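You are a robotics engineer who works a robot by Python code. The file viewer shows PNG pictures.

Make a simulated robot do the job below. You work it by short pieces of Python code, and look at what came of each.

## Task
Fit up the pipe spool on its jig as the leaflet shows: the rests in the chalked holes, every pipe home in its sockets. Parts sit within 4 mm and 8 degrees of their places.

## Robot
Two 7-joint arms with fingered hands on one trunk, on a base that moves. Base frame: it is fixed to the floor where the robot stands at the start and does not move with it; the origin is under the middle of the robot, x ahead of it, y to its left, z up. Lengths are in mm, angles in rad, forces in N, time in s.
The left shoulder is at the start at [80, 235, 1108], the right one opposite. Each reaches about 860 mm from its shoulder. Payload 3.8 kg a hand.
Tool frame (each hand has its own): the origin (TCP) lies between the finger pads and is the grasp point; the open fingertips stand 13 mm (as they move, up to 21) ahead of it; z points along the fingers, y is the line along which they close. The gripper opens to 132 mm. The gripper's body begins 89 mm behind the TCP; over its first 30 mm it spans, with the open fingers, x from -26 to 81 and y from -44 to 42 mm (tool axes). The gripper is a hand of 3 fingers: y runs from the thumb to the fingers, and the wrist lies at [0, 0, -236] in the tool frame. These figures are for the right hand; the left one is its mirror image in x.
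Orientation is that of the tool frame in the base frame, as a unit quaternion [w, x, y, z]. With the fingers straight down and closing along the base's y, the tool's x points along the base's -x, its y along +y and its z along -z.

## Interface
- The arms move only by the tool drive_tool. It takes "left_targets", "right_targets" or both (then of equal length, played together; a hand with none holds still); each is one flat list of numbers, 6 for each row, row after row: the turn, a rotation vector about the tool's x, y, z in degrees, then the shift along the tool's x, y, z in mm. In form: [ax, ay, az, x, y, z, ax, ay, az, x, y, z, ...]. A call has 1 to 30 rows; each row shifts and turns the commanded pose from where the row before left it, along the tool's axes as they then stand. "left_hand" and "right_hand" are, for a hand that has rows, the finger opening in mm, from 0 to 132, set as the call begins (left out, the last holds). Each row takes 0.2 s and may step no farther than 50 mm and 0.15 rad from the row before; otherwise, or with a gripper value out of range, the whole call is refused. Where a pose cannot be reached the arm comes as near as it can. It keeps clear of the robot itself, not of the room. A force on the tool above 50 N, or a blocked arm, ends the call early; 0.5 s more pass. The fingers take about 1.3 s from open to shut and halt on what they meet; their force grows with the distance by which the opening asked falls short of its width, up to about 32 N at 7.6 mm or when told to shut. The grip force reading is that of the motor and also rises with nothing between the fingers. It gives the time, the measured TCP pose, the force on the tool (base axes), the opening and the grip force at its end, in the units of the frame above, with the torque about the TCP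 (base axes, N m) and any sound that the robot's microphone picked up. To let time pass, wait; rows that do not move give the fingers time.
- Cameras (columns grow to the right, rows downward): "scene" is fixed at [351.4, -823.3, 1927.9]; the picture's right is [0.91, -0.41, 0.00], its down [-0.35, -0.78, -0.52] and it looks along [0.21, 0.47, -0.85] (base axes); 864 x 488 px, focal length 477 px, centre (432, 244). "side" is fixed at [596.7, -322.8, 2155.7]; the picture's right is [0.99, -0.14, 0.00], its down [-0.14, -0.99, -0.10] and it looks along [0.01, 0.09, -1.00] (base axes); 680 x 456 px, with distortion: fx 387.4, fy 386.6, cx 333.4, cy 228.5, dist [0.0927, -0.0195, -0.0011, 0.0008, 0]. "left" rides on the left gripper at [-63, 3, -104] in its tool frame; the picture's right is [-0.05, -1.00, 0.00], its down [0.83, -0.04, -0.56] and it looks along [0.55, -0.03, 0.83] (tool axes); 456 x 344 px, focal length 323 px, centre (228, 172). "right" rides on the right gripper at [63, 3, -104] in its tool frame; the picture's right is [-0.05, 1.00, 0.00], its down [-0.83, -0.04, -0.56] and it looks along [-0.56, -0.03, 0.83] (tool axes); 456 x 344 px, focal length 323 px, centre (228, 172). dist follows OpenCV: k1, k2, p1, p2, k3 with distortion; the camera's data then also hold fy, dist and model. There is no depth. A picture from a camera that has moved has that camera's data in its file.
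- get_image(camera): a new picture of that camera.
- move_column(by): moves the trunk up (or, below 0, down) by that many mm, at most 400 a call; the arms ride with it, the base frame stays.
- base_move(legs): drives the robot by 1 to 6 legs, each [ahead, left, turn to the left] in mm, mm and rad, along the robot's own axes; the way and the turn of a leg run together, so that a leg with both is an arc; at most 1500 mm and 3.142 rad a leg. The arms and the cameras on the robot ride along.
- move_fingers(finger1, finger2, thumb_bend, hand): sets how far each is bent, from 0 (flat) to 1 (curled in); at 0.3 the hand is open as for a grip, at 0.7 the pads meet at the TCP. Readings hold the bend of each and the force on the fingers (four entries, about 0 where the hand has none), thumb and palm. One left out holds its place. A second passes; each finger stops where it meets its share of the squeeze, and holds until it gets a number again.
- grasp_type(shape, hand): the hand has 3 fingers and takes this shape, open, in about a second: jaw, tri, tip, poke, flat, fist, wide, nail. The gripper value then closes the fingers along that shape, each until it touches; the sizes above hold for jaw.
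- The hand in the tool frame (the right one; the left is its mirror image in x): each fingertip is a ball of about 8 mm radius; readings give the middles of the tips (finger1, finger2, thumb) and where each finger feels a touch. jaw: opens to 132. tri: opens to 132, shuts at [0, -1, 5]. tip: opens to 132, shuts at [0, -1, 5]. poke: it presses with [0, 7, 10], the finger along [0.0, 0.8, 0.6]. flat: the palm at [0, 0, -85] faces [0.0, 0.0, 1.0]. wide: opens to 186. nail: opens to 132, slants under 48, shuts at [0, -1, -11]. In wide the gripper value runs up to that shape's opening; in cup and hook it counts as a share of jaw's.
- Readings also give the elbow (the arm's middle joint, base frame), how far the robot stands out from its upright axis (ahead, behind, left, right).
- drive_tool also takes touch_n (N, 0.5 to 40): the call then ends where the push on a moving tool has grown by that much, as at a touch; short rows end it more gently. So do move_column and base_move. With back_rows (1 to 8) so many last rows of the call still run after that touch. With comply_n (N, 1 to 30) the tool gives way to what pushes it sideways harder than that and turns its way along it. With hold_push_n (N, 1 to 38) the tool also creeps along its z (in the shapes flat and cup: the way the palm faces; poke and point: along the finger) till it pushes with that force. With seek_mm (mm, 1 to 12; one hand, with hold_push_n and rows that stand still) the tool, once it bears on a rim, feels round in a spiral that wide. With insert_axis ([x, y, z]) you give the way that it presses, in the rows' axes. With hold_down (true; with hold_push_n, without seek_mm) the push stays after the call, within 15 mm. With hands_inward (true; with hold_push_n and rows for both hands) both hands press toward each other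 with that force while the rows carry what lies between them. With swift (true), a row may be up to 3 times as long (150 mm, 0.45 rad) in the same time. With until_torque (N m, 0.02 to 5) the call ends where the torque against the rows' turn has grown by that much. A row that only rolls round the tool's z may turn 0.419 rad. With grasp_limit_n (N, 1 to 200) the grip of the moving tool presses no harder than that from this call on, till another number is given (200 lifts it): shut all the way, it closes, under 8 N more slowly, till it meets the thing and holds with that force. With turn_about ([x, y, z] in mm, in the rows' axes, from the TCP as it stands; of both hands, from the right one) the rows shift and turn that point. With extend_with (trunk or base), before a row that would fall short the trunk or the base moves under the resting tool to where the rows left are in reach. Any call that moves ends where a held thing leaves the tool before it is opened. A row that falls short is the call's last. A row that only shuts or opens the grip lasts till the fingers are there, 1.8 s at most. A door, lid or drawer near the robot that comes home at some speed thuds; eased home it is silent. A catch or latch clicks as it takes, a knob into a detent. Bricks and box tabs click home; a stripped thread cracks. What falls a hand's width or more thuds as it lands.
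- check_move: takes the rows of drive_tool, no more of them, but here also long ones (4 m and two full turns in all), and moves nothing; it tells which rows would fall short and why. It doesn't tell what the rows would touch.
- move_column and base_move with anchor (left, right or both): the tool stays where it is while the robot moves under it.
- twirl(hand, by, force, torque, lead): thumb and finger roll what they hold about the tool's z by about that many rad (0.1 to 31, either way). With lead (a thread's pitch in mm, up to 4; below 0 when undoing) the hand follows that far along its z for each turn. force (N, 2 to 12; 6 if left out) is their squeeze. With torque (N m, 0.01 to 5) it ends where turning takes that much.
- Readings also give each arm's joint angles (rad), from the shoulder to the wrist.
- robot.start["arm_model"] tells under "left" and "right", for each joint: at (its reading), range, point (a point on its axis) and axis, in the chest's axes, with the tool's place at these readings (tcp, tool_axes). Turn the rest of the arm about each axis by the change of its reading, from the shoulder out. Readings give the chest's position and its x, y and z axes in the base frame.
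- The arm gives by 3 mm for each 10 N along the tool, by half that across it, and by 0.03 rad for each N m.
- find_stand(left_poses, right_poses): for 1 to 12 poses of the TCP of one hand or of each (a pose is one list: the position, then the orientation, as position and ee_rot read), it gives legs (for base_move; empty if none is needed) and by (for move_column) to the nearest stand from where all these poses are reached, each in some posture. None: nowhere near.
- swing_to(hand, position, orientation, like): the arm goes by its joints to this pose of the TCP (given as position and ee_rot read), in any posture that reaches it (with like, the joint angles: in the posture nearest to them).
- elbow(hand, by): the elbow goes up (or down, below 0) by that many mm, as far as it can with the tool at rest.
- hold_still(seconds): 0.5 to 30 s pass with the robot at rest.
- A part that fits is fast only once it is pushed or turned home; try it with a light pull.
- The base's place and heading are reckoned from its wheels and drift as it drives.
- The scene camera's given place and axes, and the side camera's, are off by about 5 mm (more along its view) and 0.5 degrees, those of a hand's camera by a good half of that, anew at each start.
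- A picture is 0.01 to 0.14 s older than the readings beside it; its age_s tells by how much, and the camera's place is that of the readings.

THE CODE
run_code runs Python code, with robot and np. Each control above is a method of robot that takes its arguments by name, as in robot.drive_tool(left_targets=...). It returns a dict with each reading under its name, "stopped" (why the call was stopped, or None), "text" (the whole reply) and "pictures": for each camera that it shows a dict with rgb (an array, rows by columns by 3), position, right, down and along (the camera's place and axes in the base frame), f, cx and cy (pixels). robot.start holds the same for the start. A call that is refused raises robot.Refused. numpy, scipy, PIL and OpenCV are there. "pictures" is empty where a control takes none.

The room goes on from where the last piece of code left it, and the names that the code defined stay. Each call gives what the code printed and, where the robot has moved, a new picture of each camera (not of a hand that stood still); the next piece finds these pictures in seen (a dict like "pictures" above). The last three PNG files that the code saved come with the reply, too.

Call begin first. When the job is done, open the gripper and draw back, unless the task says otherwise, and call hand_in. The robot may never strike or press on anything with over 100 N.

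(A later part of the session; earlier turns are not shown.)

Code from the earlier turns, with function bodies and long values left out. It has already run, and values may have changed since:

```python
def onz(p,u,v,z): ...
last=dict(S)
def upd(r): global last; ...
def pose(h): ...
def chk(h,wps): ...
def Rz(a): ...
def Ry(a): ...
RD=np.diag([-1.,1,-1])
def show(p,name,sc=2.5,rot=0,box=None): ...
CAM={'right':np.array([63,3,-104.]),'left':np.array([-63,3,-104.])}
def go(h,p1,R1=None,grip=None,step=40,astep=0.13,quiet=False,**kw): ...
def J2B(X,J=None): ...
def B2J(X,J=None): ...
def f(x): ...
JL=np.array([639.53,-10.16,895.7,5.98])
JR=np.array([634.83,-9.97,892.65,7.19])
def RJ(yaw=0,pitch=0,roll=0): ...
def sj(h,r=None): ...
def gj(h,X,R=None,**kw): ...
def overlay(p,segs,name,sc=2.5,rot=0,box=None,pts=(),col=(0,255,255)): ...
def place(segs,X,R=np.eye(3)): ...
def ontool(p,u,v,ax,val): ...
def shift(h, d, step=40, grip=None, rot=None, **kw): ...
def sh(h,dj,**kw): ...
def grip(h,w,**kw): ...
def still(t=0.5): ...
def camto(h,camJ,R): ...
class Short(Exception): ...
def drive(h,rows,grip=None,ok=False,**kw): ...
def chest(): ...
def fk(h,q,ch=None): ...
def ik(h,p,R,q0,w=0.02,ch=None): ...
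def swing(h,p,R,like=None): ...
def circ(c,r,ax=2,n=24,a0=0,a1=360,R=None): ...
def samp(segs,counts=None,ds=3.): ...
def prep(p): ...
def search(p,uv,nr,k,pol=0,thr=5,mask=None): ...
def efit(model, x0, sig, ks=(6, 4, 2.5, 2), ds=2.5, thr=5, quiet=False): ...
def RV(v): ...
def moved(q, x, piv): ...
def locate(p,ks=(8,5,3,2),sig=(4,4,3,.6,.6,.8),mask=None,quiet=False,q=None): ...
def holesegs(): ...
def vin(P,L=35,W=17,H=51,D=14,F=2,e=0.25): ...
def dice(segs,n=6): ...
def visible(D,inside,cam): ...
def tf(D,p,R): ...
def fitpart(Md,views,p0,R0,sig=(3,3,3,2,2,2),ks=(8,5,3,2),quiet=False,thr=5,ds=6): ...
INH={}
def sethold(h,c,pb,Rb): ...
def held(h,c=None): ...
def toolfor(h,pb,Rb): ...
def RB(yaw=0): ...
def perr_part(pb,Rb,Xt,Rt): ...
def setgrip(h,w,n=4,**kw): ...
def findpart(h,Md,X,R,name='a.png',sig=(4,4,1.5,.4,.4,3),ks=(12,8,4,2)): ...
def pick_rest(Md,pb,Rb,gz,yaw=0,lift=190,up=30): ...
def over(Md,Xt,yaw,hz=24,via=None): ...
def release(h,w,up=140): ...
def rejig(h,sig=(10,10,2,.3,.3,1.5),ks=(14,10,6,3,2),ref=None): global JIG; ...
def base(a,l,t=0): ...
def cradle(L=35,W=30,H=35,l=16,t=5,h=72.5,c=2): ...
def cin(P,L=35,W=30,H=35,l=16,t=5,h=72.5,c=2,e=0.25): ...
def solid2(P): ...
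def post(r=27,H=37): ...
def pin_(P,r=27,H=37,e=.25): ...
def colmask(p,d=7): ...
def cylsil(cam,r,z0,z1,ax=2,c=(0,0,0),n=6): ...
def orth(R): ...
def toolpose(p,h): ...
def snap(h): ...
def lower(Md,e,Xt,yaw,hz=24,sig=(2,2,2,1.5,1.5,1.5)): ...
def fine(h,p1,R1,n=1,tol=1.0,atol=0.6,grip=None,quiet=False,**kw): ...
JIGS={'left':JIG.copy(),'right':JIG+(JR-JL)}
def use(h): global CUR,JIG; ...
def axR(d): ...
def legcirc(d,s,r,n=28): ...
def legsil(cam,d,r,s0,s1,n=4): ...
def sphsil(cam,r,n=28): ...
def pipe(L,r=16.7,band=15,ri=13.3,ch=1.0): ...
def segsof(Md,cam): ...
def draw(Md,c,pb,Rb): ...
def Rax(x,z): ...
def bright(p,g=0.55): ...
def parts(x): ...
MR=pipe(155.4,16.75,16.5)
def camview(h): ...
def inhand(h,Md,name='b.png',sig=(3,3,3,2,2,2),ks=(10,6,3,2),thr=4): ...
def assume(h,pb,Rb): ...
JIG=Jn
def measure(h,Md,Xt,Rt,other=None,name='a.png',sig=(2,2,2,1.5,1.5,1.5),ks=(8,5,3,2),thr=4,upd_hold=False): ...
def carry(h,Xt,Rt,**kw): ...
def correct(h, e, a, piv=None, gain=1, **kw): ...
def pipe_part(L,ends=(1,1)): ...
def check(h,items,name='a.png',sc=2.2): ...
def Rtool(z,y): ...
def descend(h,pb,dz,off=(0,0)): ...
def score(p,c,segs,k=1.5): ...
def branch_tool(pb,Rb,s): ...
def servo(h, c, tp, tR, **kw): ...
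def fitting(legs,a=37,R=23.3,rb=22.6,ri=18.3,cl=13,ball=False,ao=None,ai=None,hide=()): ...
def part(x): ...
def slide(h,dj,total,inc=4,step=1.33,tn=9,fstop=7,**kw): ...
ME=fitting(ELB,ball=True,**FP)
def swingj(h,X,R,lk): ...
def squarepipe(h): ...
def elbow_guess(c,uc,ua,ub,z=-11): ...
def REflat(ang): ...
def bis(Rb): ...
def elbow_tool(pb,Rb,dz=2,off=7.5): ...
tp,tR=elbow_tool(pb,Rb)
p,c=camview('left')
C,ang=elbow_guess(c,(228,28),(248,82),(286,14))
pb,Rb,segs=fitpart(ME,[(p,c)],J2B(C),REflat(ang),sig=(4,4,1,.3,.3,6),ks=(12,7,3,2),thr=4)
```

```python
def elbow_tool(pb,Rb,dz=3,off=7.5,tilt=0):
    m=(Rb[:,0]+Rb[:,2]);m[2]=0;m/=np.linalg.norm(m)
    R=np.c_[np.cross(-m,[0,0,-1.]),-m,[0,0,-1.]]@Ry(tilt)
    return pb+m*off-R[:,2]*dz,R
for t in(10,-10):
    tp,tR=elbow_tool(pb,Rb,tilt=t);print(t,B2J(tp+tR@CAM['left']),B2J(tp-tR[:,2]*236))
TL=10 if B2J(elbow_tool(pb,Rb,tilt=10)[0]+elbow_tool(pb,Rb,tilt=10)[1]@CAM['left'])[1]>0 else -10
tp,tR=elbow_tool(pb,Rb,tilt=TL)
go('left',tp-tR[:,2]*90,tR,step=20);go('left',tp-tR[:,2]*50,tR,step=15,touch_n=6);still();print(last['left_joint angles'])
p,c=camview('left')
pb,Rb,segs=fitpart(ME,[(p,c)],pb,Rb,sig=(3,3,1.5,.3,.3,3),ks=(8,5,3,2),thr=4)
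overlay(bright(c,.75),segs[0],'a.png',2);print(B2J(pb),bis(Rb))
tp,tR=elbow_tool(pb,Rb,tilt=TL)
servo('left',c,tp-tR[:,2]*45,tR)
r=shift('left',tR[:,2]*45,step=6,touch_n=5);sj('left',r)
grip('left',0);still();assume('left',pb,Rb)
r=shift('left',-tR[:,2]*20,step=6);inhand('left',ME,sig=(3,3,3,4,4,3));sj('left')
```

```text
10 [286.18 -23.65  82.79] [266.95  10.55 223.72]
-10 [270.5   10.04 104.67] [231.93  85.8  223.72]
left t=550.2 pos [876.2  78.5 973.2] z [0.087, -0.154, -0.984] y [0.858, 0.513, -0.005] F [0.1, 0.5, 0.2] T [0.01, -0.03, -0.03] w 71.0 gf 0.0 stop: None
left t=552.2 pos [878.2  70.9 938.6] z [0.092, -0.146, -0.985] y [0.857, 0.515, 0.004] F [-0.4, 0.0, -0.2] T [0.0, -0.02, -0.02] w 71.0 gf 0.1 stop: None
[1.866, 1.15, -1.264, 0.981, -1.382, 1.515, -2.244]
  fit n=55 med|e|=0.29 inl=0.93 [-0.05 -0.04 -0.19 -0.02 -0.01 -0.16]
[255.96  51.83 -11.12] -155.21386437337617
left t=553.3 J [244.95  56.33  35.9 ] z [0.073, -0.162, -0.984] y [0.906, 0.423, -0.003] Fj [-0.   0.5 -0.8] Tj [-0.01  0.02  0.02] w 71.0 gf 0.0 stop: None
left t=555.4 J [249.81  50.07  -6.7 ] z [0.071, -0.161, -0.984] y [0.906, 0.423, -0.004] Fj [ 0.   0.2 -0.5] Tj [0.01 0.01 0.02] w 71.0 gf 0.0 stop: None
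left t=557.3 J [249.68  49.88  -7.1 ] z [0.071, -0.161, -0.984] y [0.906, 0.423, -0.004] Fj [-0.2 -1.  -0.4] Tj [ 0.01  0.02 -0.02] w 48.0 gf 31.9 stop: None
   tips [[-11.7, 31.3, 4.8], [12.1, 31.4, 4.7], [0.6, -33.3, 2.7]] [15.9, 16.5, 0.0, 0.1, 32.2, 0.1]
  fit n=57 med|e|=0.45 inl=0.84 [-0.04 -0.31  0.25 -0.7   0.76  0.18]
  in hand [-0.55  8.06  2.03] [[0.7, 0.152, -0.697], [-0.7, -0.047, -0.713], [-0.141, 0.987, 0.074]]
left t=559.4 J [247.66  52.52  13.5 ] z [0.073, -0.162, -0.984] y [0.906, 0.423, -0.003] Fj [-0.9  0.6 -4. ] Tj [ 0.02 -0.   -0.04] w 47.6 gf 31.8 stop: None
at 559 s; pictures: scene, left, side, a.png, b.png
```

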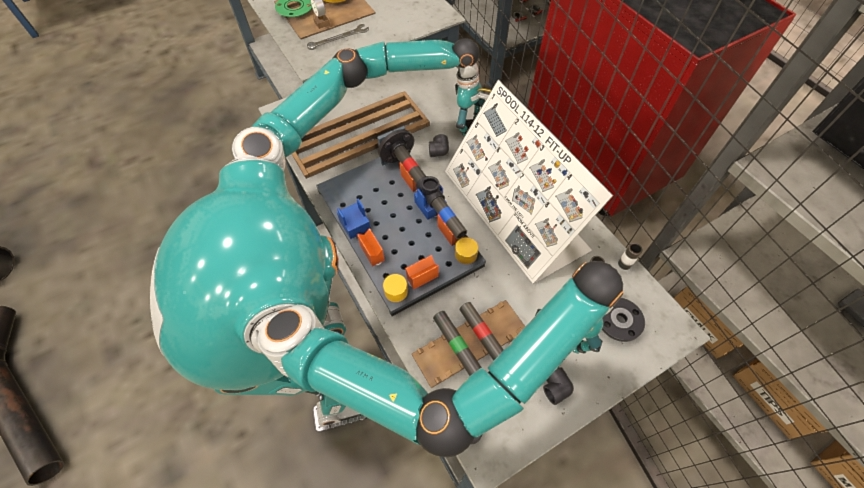

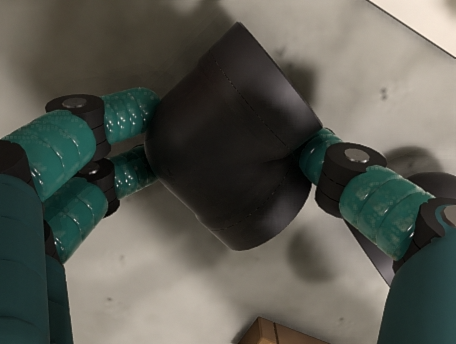

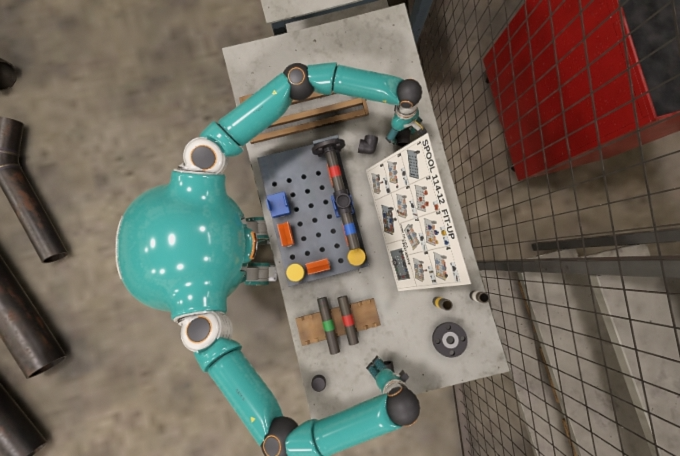

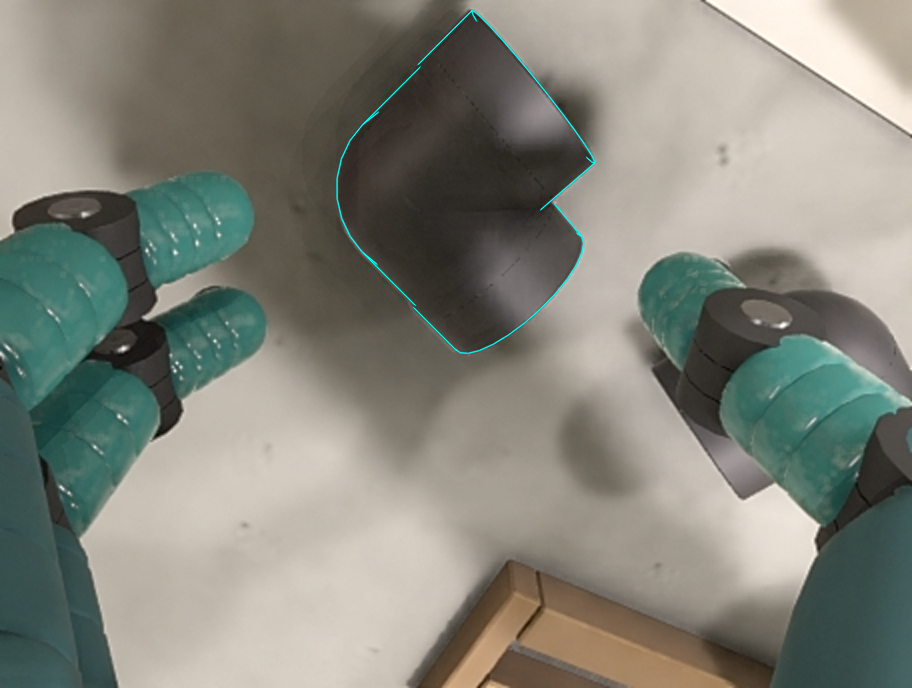

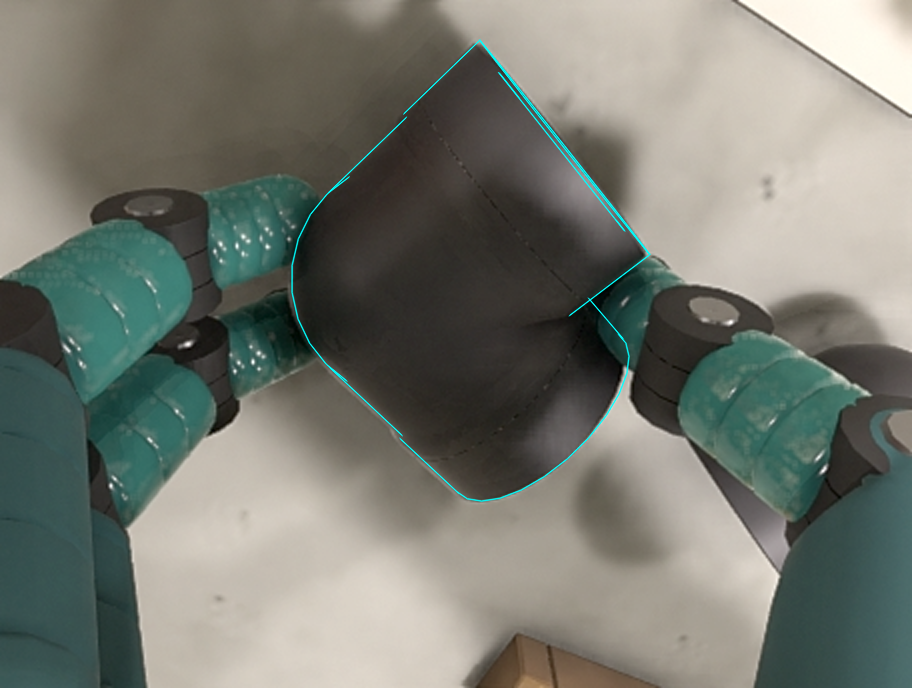

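```python
p,R=pose('left');r=shift('left',-R[:,2]*70,step=20);gj('left',[150,110,170],R)
carry('left',[0,-100,170],REflat(170),astep=0.1);carry('left',[0,-322,130],REflat(135),astep=0.1);print(last['left_joint angles'])
upd(robot.grasp_type(shape='wide',hand='right'))
Ro=Rz(JIG[3]+62)@Ry(-40)@RD
tp=camto('right',[-130,-570,150],Ro);print(B2J(tp))
chk('right',[(tp+[0,0,40],Ro),(tp,Ro)])
go('right',tp+[0,0,40],Ro);go('right',tp,Ro);print(last['right_joint angles'])
carry('left',[0,-322,85],REflat(135),step=15)
e,a,c,pb,Rb=measure('left',ME,[0,-322,62],REflat(135),'right',sig=(3,3,3,3,3,3),upd_hold=True)
```

```text
left t=562.0 J [151.78 112.03 169.1 ] z [0.073, -0.162, -0.984] y [0.906, 0.423, -0.003] Fj [-0.2 -1.1 -4.8] Tj [0.01 0.03 0.01] w 47.7 gf 32.0 stop: None
left t=563.8 J [-10.2  -97.41 171.  ] z [0.017, -0.155, -0.988] y [0.985, -0.167, 0.043] Fj [ 0.1  0.2 -5.1] Tj [0.01 0.03 0.01] w 47.6 gf 32.2 stop: None
left t=565.8 J [  -4.94 -319.25  133.1 ] z [-0.066, -0.142, -0.988] y [0.713, -0.699, 0.053] Fj [ 0.4 -0.6 -4.8] Tj [-0.01  0.01  0.  ] w 47.5 gf 31.9 stop: None
[2.178, 0.579, -1.189, 1.368, -1.286, 1.635, -2.405]
[ -73.31 -469.77  110.83]
every row is in reach
right fingertips at the last pose, as now bent (base frame): [[518.0, -463.0, 1008.0], [523.0, -447.0, 1024.0], [707.0, -531.0, 1017.0]]
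right t=568.7 pos [ 618.7 -485.8 1047. ] z [0.244, 0.593, -0.767] y [-0.927, 0.375, -0.004] F [0.7, -0.4, 0.7] T [0.01, -0.02, 0.03] w 185.8 gf 0.0 stop: None
right t=569.5 pos [ 617.5 -486.1 1005.7] z [0.237, 0.597, -0.767] y [-0.927, 0.375, 0.005] F [-0.5, -0.7, -0.3] T [-0.03, -0.02, 0.02] w 185.8 gf 0.1 stop: None
[1.625, 1.834, -1.089, 2.065, 2.316, -0.99, -2.344]
left t=570.7 J [  -4.16 -316.62   85.6 ] z [-0.076, -0.137, -0.988] y [0.713, -0.7, 0.042] Fj [-0.3 -0.4 -4.4] Tj [ 0.01 -0.02 -0.05] w 47.5 gf 32.1 stop: None
  fit n=46 med|e|=0.24 inl=0.98 [-0.89  0.11  0.31  0.03  0.04  0.17]
  fit n=207 med|e|=0.28 inl=0.98 [-3.1   1.34  3.57  0.24  0.27 -0.69]
  fit n=132 med|e|=0.43 inl=0.80 [ 0.07 -0.1   0.24  0.14 -0.64 -0.11]
  part off target [-1.97 -0.2  23.41] deg [ 0.22 -1.2  -0.34] holes 4 in hand [-1.2  8.   1.9]
  in hand [-1.2  8.   1.9] [[0.707, 0.168, -0.687], [-0.692, -0.031, -0.721], [-0.143, 0.985, 0.095]]
at 571 s; pictures: scene, right, left, side, a.png
```

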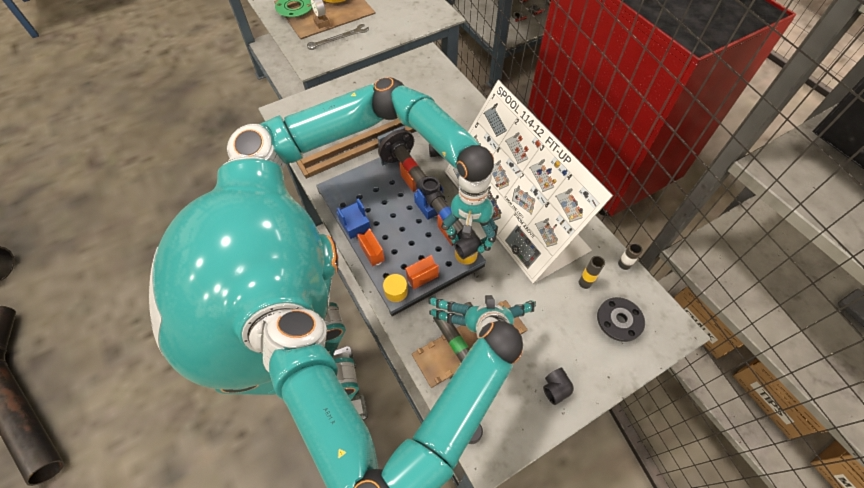

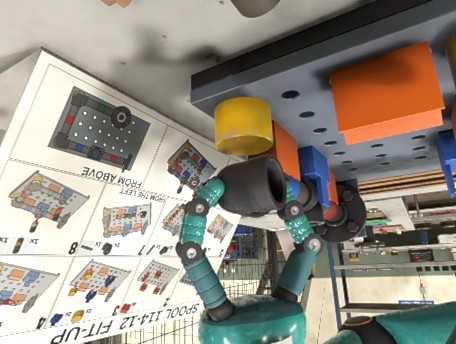

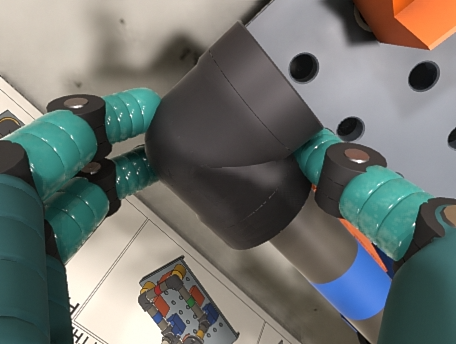

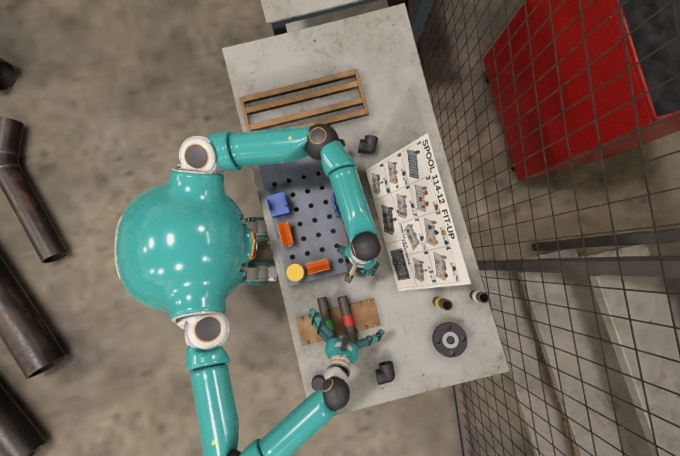

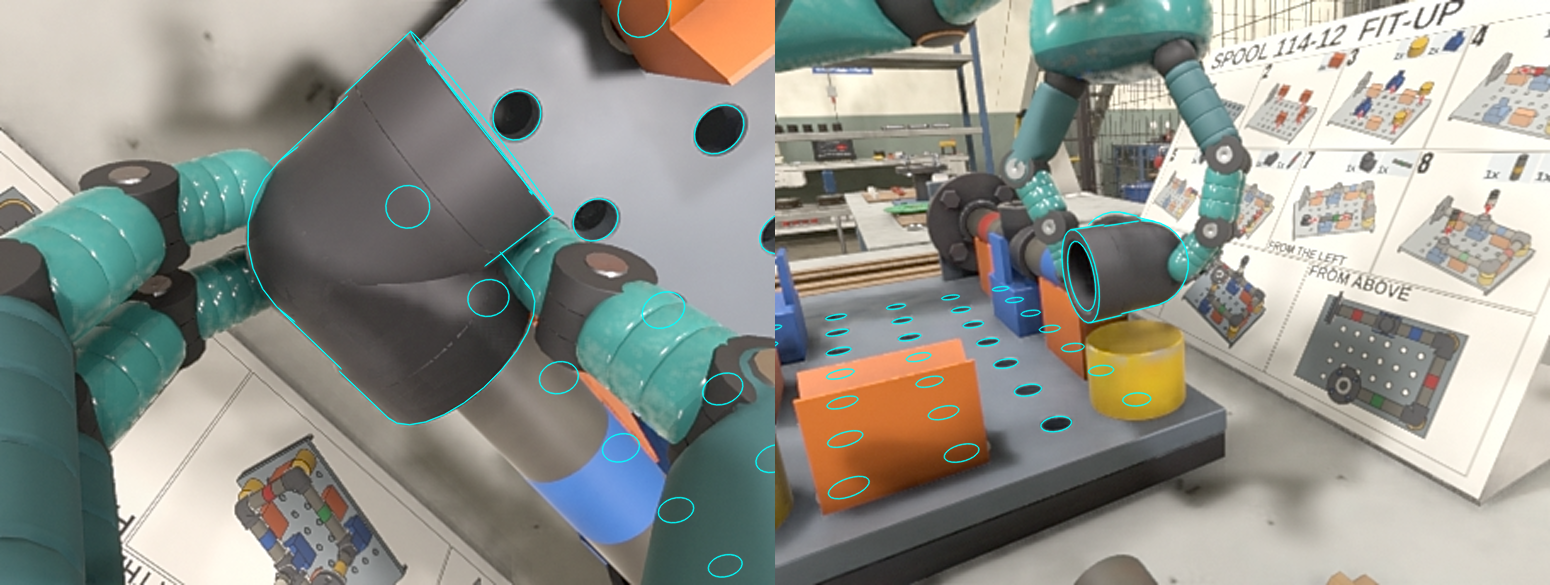

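```python
correct('left',[e[0]-0.5,0,0],a,piv=pb)
sh('left',[0,0,-e[2]+6],step=4,touch_n=4)
r=sh('left',[0,0,-10],step=1.5,touch_n=3.5,ok=True)
e,a,c,pb,Rb=measure('left',ME,[0,-322,62],REflat(135),'right',name='b.png',upd_hold=True);sj('left')
if abs(e[0]-0.5)<2 and abs(e[2])<2.5:
    sh('left',[0.5-e[0],0,0])
    r=slide('left',[0,1,0],30,fstop=8,tn=10)
    e,a,c,pb,Rb=measure('left',ME,[0,-300,62],REflat(135),'right');sj('left')
```

```text
left t=571.9 J [  -1.28 -316.03   86.4 ] z [-0.101, -0.144, -0.984] y [0.713, -0.7, 0.029] Fj [-0.2  0.3 -4.1] Tj [-0.01  0.01  0.  ] w 47.5 gf 31.7 stop: None
left t=573.3 J [  -2.14 -315.63   69.5 ] z [-0.101, -0.144, -0.984] y [0.713, -0.7, 0.029] Fj [-0.5  0.4 -4.9] Tj [-0.01 -0.01  0.01] w 47.5 gf 32.2 stop: None
left t=575.1 J [  -2.38 -316.91   64.8 ] z [-0.099, -0.143, -0.985] y [0.715, -0.699, 0.03] Fj [-0.3  0.1 -2.3] Tj [ 0.07 -0.03 -0.01] w 47.5 gf 31.8 stop: stopped in row 7 (left hand): the force on the tool changed by as much as was asked; the commanded pose now lies on the row's line, as far along as the tool got
  fit n=39 med|e|=0.22 inl=0.87 [-0.79  1.32  0.33  0.07  0.05  0.09]
  fit n=208 med|e|=0.27 inl=0.99 [-3.07  1.38  3.66  0.22  0.29 -0.67]
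  fit n=123 med|e|=0.50 inl=0.82 [ 0.06 -0.06  0.21 -0.24  0.17  0.15]
  part off target [0.92 0.12 0.51] deg [-0.31  1.1  -0.27] holes 4 in hand [-1.01  8.24  1.29]
  in hand [-1.01  8.24  1.29] [[0.706, 0.153, -0.692], [-0.695, -0.038, -0.718], [-0.136, 0.987, 0.08]]
left t=575.6 J [  -2.38 -316.91   64.8 ] z [-0.099, -0.143, -0.985] y [0.715, -0.699, 0.03] Fj [ 0.2  0.2 -2.8] Tj [ 0.03 -0.    0.  ] w 47.5 gf 31.9 stop: None
left t=575.9 J [  -2.38 -316.91   64.9 ] z [-0.099, -0.143, -0.985] y [0.715, -0.699, 0.03] Fj [-0.2  0.3 -2.7] Tj [0.03 0.02 0.  ] w 47.5 gf 31.8 stop: None
left t=577.5 J [  -2.43 -311.78   63.7 ] z [-0.097, -0.143, -0.985] y [0.713, -0.7, 0.031] Fj [-0.4 -0.3 -3. ] Tj [ 0.05 -0.03  0.  ] w 47.5 gf 31.5 stop: None
left t=578.6 J [  -2.18 -307.58   63.5 ] z [-0.098, -0.141, -0.985] y [0.715, -0.699, 0.029] Fj [ 0.4 -0.  -2.6] Tj [ 0.04 -0.04  0.03] w 47.5 gf 31.7 stop: None
left t=579.7 J [  -2.88 -304.79   63.9 ] z [-0.098, -0.141, -0.985] y [0.715, -0.699, 0.029] Fj [-1.8 -0.9 -2.3] Tj [0.06 0.   0.02] w 47.5 gf 31.8 stop: None
left t=580.7 J [  -3.67 -300.88   63.9 ] z [-0.098, -0.141, -0.985] y [0.716, -0.697, 0.029] Fj [ 0.4 -0.7 -1.6] Tj [ 0.07 -0.03  0.03] w 47.5 gf 31.7 stop: None
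left t=581.8 J [  -1.95 -297.05   63.6 ] z [-0.098, -0.141, -0.985] y [0.715, -0.699, 0.029] Fj [-1.2 -1.2 -0.4] Tj [ 0.04 -0.    0.  ] w 47.5 gf 32.0 stop: None
left t=582.8 J [  -3.46 -293.36   62.7 ] z [-0.097, -0.144, -0.985] y [0.713, -0.7, 0.033] Fj [ 0.5 -5.1  0.9] Tj [0.07 0.04 0.02] w 47.4 gf 31.5 stop: None
left t=583.7 J [  -3.16 -292.49   63.7 ] z [-0.1, -0.146, -0.984] y [0.715, -0.699, 0.031] Fj [ -0.8 -13.2  -3.9] Tj [ 0.07 -0.01  0.09] w 47.2 gf 31.8 stop: None
  commanded 28
  fit n=46 med|e|=0.19 inl=0.85 [-0.69 -0.17 -0.08  0.02  0.04  0.11]
  fit n=208 med|e|=0.27 inl=0.98 [-2.42  0.76  2.91  0.26  0.37 -0.66]
  fit n=114 med|e|=0.47 inl=0.81 [-0.09  0.08 -0.19 -0.11 -0.49  0.26]
  part off target [-0.24 -0.35  0.81] deg [ 0.26  0.5  -0.29] holes 4 in hand [-1.77  8.45  1.97]
left t=584.2 J [  -3.25 -292.38   63.7 ] z [-0.1, -0.146, -0.984] y [0.715, -0.699, 0.031] Fj [ -1.1 -12.2  -2.3] Tj [ 0.09 -0.02  0.06] w 47.2 gf 31.9 stop: None
at 584 s; pictures: scene, left, side, b.png, a.png
```

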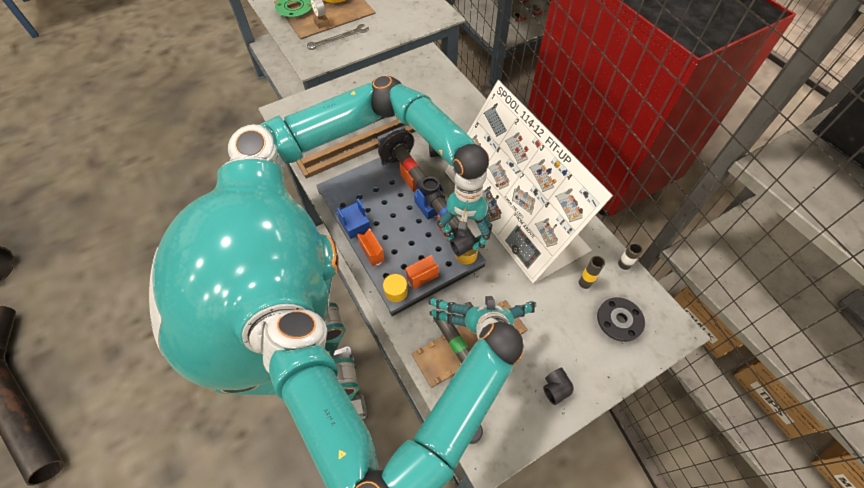

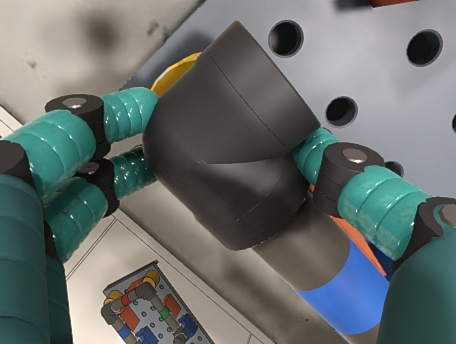

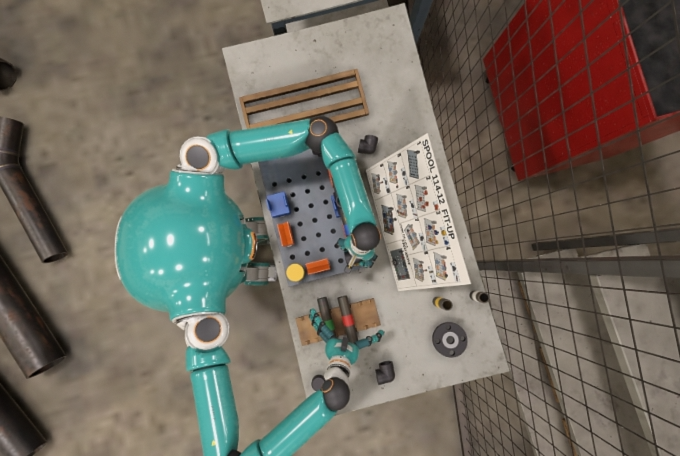

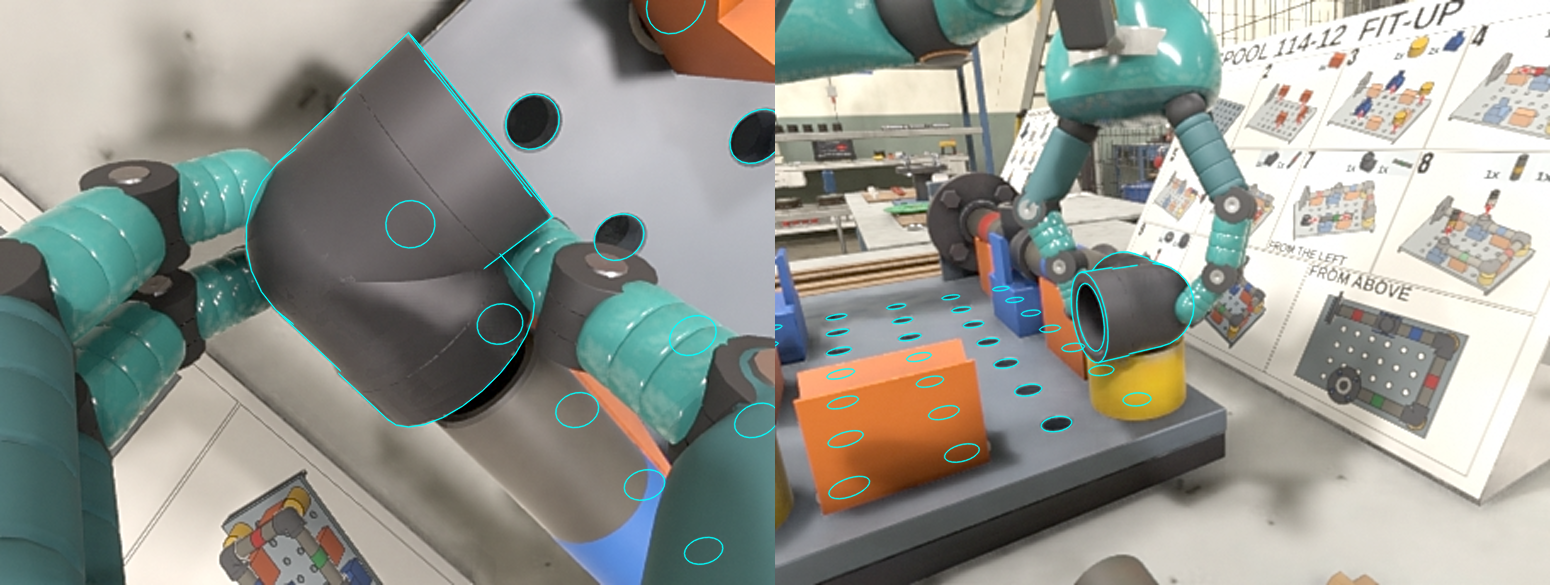

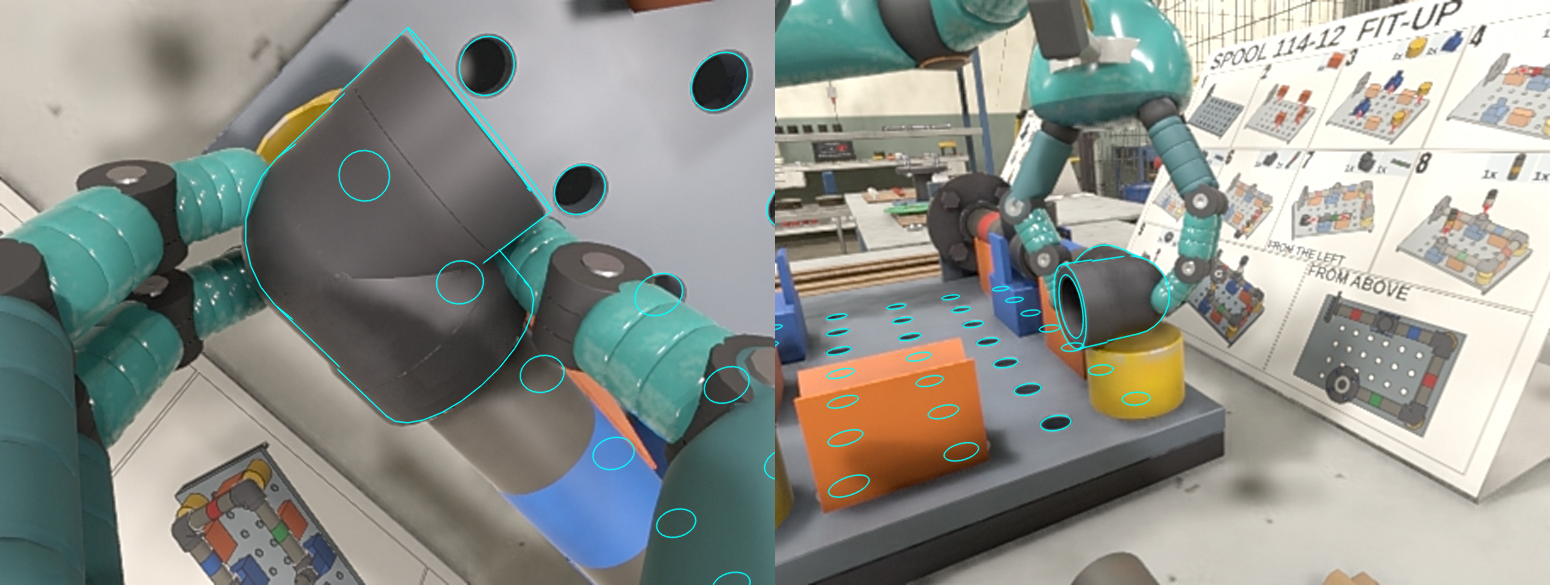

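```python
sh('left',[0,-3.5,0]);setgrip('left',68)
p,R=pose('left');r=shift('left',-R[:,2]*45,step=12);sh('left',[0,0,70])
gj('left',[20,-100,190],RJ(-60));gj('left',[60,130,180],RJ(0));print(last['left_joint angles'])
use('right')
JIG=JIGS['left']+(JR-JL)
sh('right',[0,0,50])
gj('right',[-90,-330,185],RJ(70));upd(robot.grasp_type(shape='jaw',hand='right'));print(last['right_joint angles'])
rejig('right')
gj('right',[-81,-489,130],RJ(90),grip=45);gj('right',[-79,-489,35],RJ(90));still();print(last['right_joint angles'])
pb,Rb=findpart('right',MR,[-79,-489,-10],RB(90),'b.png',sig=(4,4,1.5,.3,.3,1))
```

```text
left t=584.7 J [  -3.16 -292.49   63.5 ] z [-0.099, -0.143, -0.985] y [0.715, -0.698, 0.03] Fj [ 0.7 -8.4 -0.3] Tj [0.09 0.   0.04] w 47.2 gf 31.7 stop: None
left t=587.7 J [  -2.92 -293.02   63.6 ] z [-0.098, -0.139, -0.985] y [0.714, -0.699, 0.027] Fj [-0.1 -0.1  0.5] Tj [ 0.02 -0.   -0.01] w 68.1 gf 0.1 stop: None
left t=589.7 J [   1.38 -283.93  175.8 ] z [-0.099, -0.137, -0.986] y [0.714, -0.699, 0.025] Fj [0.5 0.1 0. ] Tj [-0.02  0.01  0.  ] w 68.1 gf 0.1 stop: None
left t=592.4 J [  19.66 -100.33  189.6 ] z [0.005, -0.008, -1.0] y [0.862, 0.507, 0.0] Fj [ 0.7  0.  -0.2] Tj [ 0.03 -0.02  0.03] w 68.1 gf 0.1 stop: None
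left t=594.5 J [ 61.05 130.57 179.5 ] z [-0.0, -0.002, -1.0] y [0.001, 1.0, -0.002] Fj [ 0.3 -0.  -0.3] Tj [-0.   -0.04 -0.05] w 68.1 gf 0.1 stop: None
[2.168, 1.66, -1.347, 1.695, -1.213, 1.841, -0.803]
right t=595.3 J [ -80.3  -469.31  164.05] z [0.309, 0.561, -0.768] y [-0.873, 0.488, 0.005] Fj [ 0.1 -0.5  1. ] Tj [ 0.01 -0.    0.  ] w 185.8 gf 0.1 stop: None
right t=597.0 J [ -90.31 -329.07  184.45] z [-0.002, -0.004, -1.0] y [-0.94, 0.342, 0.001] Fj [-0.4 -0.5 -0.2] Tj [-0.   -0.01  0.02] w 185.8 gf 0.0 stop: None
[2.232, 1.068, -1.141, 1.906, 2.037, -1.789, -1.593]
  fit n=306 med|e|=0.25 inl=0.99 [ 1.02  1.39 -0.32  0.    0.02  0.15]
JIG [636.1  -10.47 892.65   7.36] -> [635.96 -11.98 892.65   7.21] holes 20
right t=599.8 J [ -82.71 -490.61  129.45] z [-0.006, 0.0, -1.0] y [-1.0, -0.0, 0.006] Fj [-0.2  0.   0.1] Tj [ 0.02 -0.01  0.  ] w 65.0 gf 0.0 stop: None
right t=601.0 J [ -77.54 -488.75   34.45] z [0.006, -0.0, -1.0] y [-1.0, 0.001, -0.006] Fj [-0.2 -0.1  0.5] Tj [ 0.    0.02 -0.02] w 43.3 gf 0.1 stop: None
[1.752, 1.422, -1.162, 2.014, 1.728, -1.571, -2.353]
  fit n=64 med|e|=0.24 inl=0.95 [-0.32  0.02 -0.16 -0.07 -0.01 -0.18]
  found [ -76.12 -488.56   -8.57] [-0.23  0.22 90.12]
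at 601 s; pictures: scene, right, left, side, c.png, b.png
```

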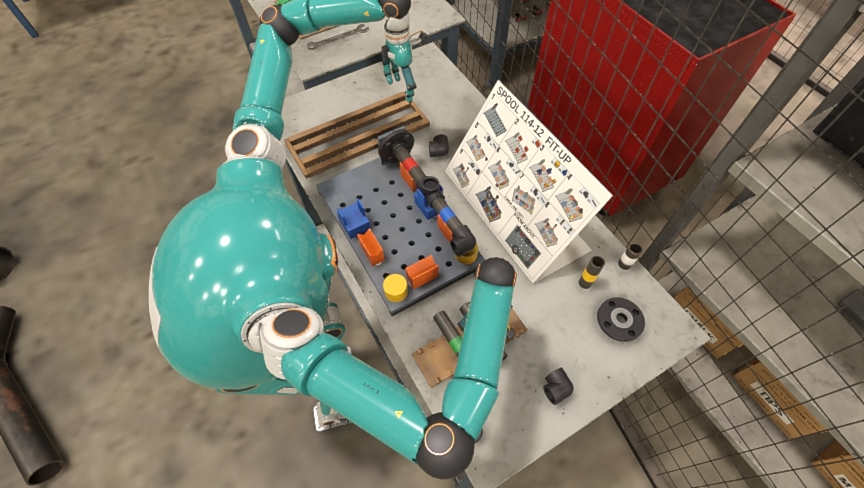

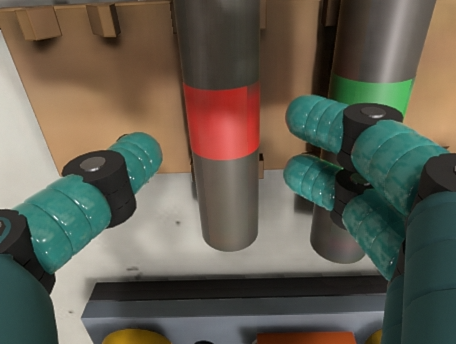

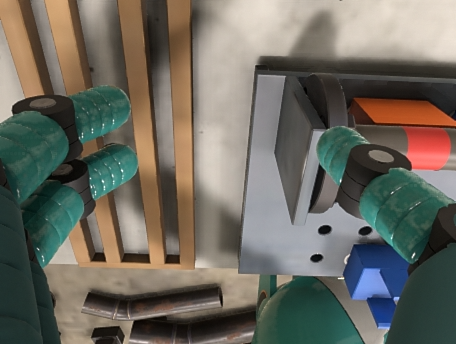

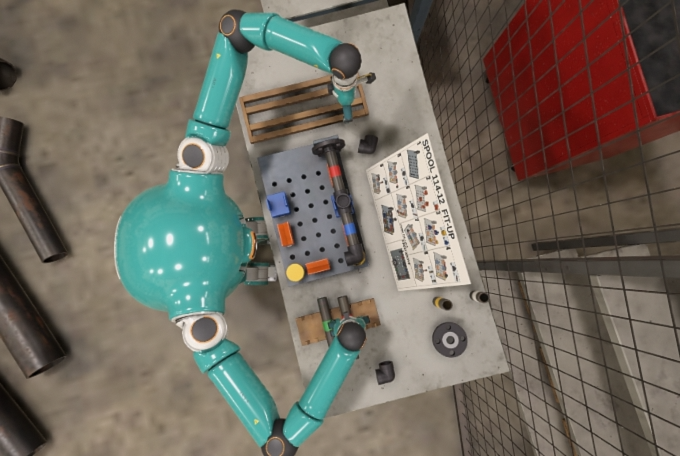

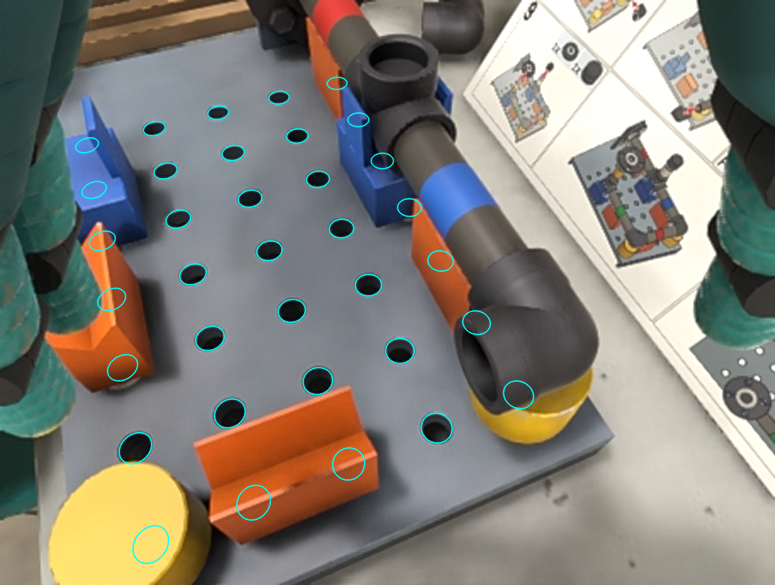

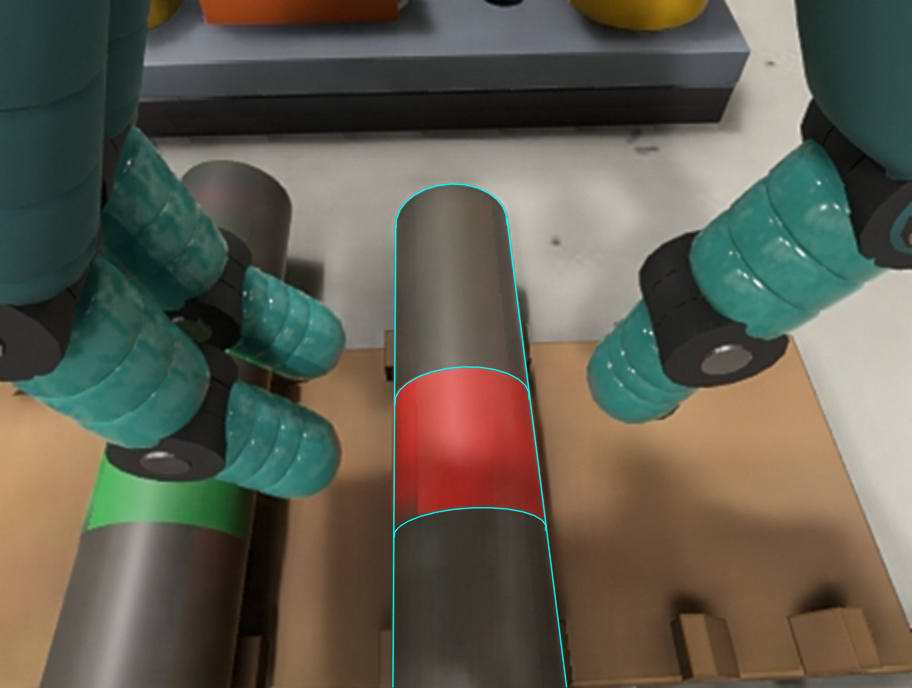

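```python
p=snap('right');show(p,'a.png',2,180)
s=robot.get_image(camera='scene')['pictures']['scene'];show(s,'b.png',2)
s2=robot.get_image(camera='side')['pictures']['side'];show(s2,'c.png',3.5,box=(200,20,600,330))
sj('right');sj('left');print(last['right_joint angles'],last['left_joint angles'],INH)
```

```text
right t=601.5 J [ -77.52 -488.65   34.65] z [0.006, -0.0, -1.0] y [-1.0, -0.0, -0.006] Fj [ 0.2  0.3 -0.5] Tj [-0.02  0.    0.04] w 43.3 gf 0.1 stop: None
left t=601.5 J [ 67.92 128.57 182.05] z [-0.0, -0.002, -1.0] y [0.022, 1.0, -0.002] Fj [-0.3  0.8 -0.4] Tj [ 0.02  0.01 -0.02] w 68.1 gf 0.1 stop: None
[1.752, 1.422, -1.162, 2.014, 1.728, -1.571, -2.353] [2.201, 1.66, -1.396, 1.695, -1.21, 1.827, -0.81] {'left': (array([-1.01,  8.24,  1.29]), array([[ 0.71,  0.15, -0.69],
       [-0.7 , -0.04, -0.72],
       [-0.14,  0.99,  0.08]])), 'right': (array([0.3 , 0.65, 3.54]), array([[-1.  ,  0.  , -0.01],
       [ 0.  ,  1.  ,  0.  ],
       [ 0.01,  0.  , -1.  ]]))}
at 601 s; pictures: a.png, b.png, c.png
```

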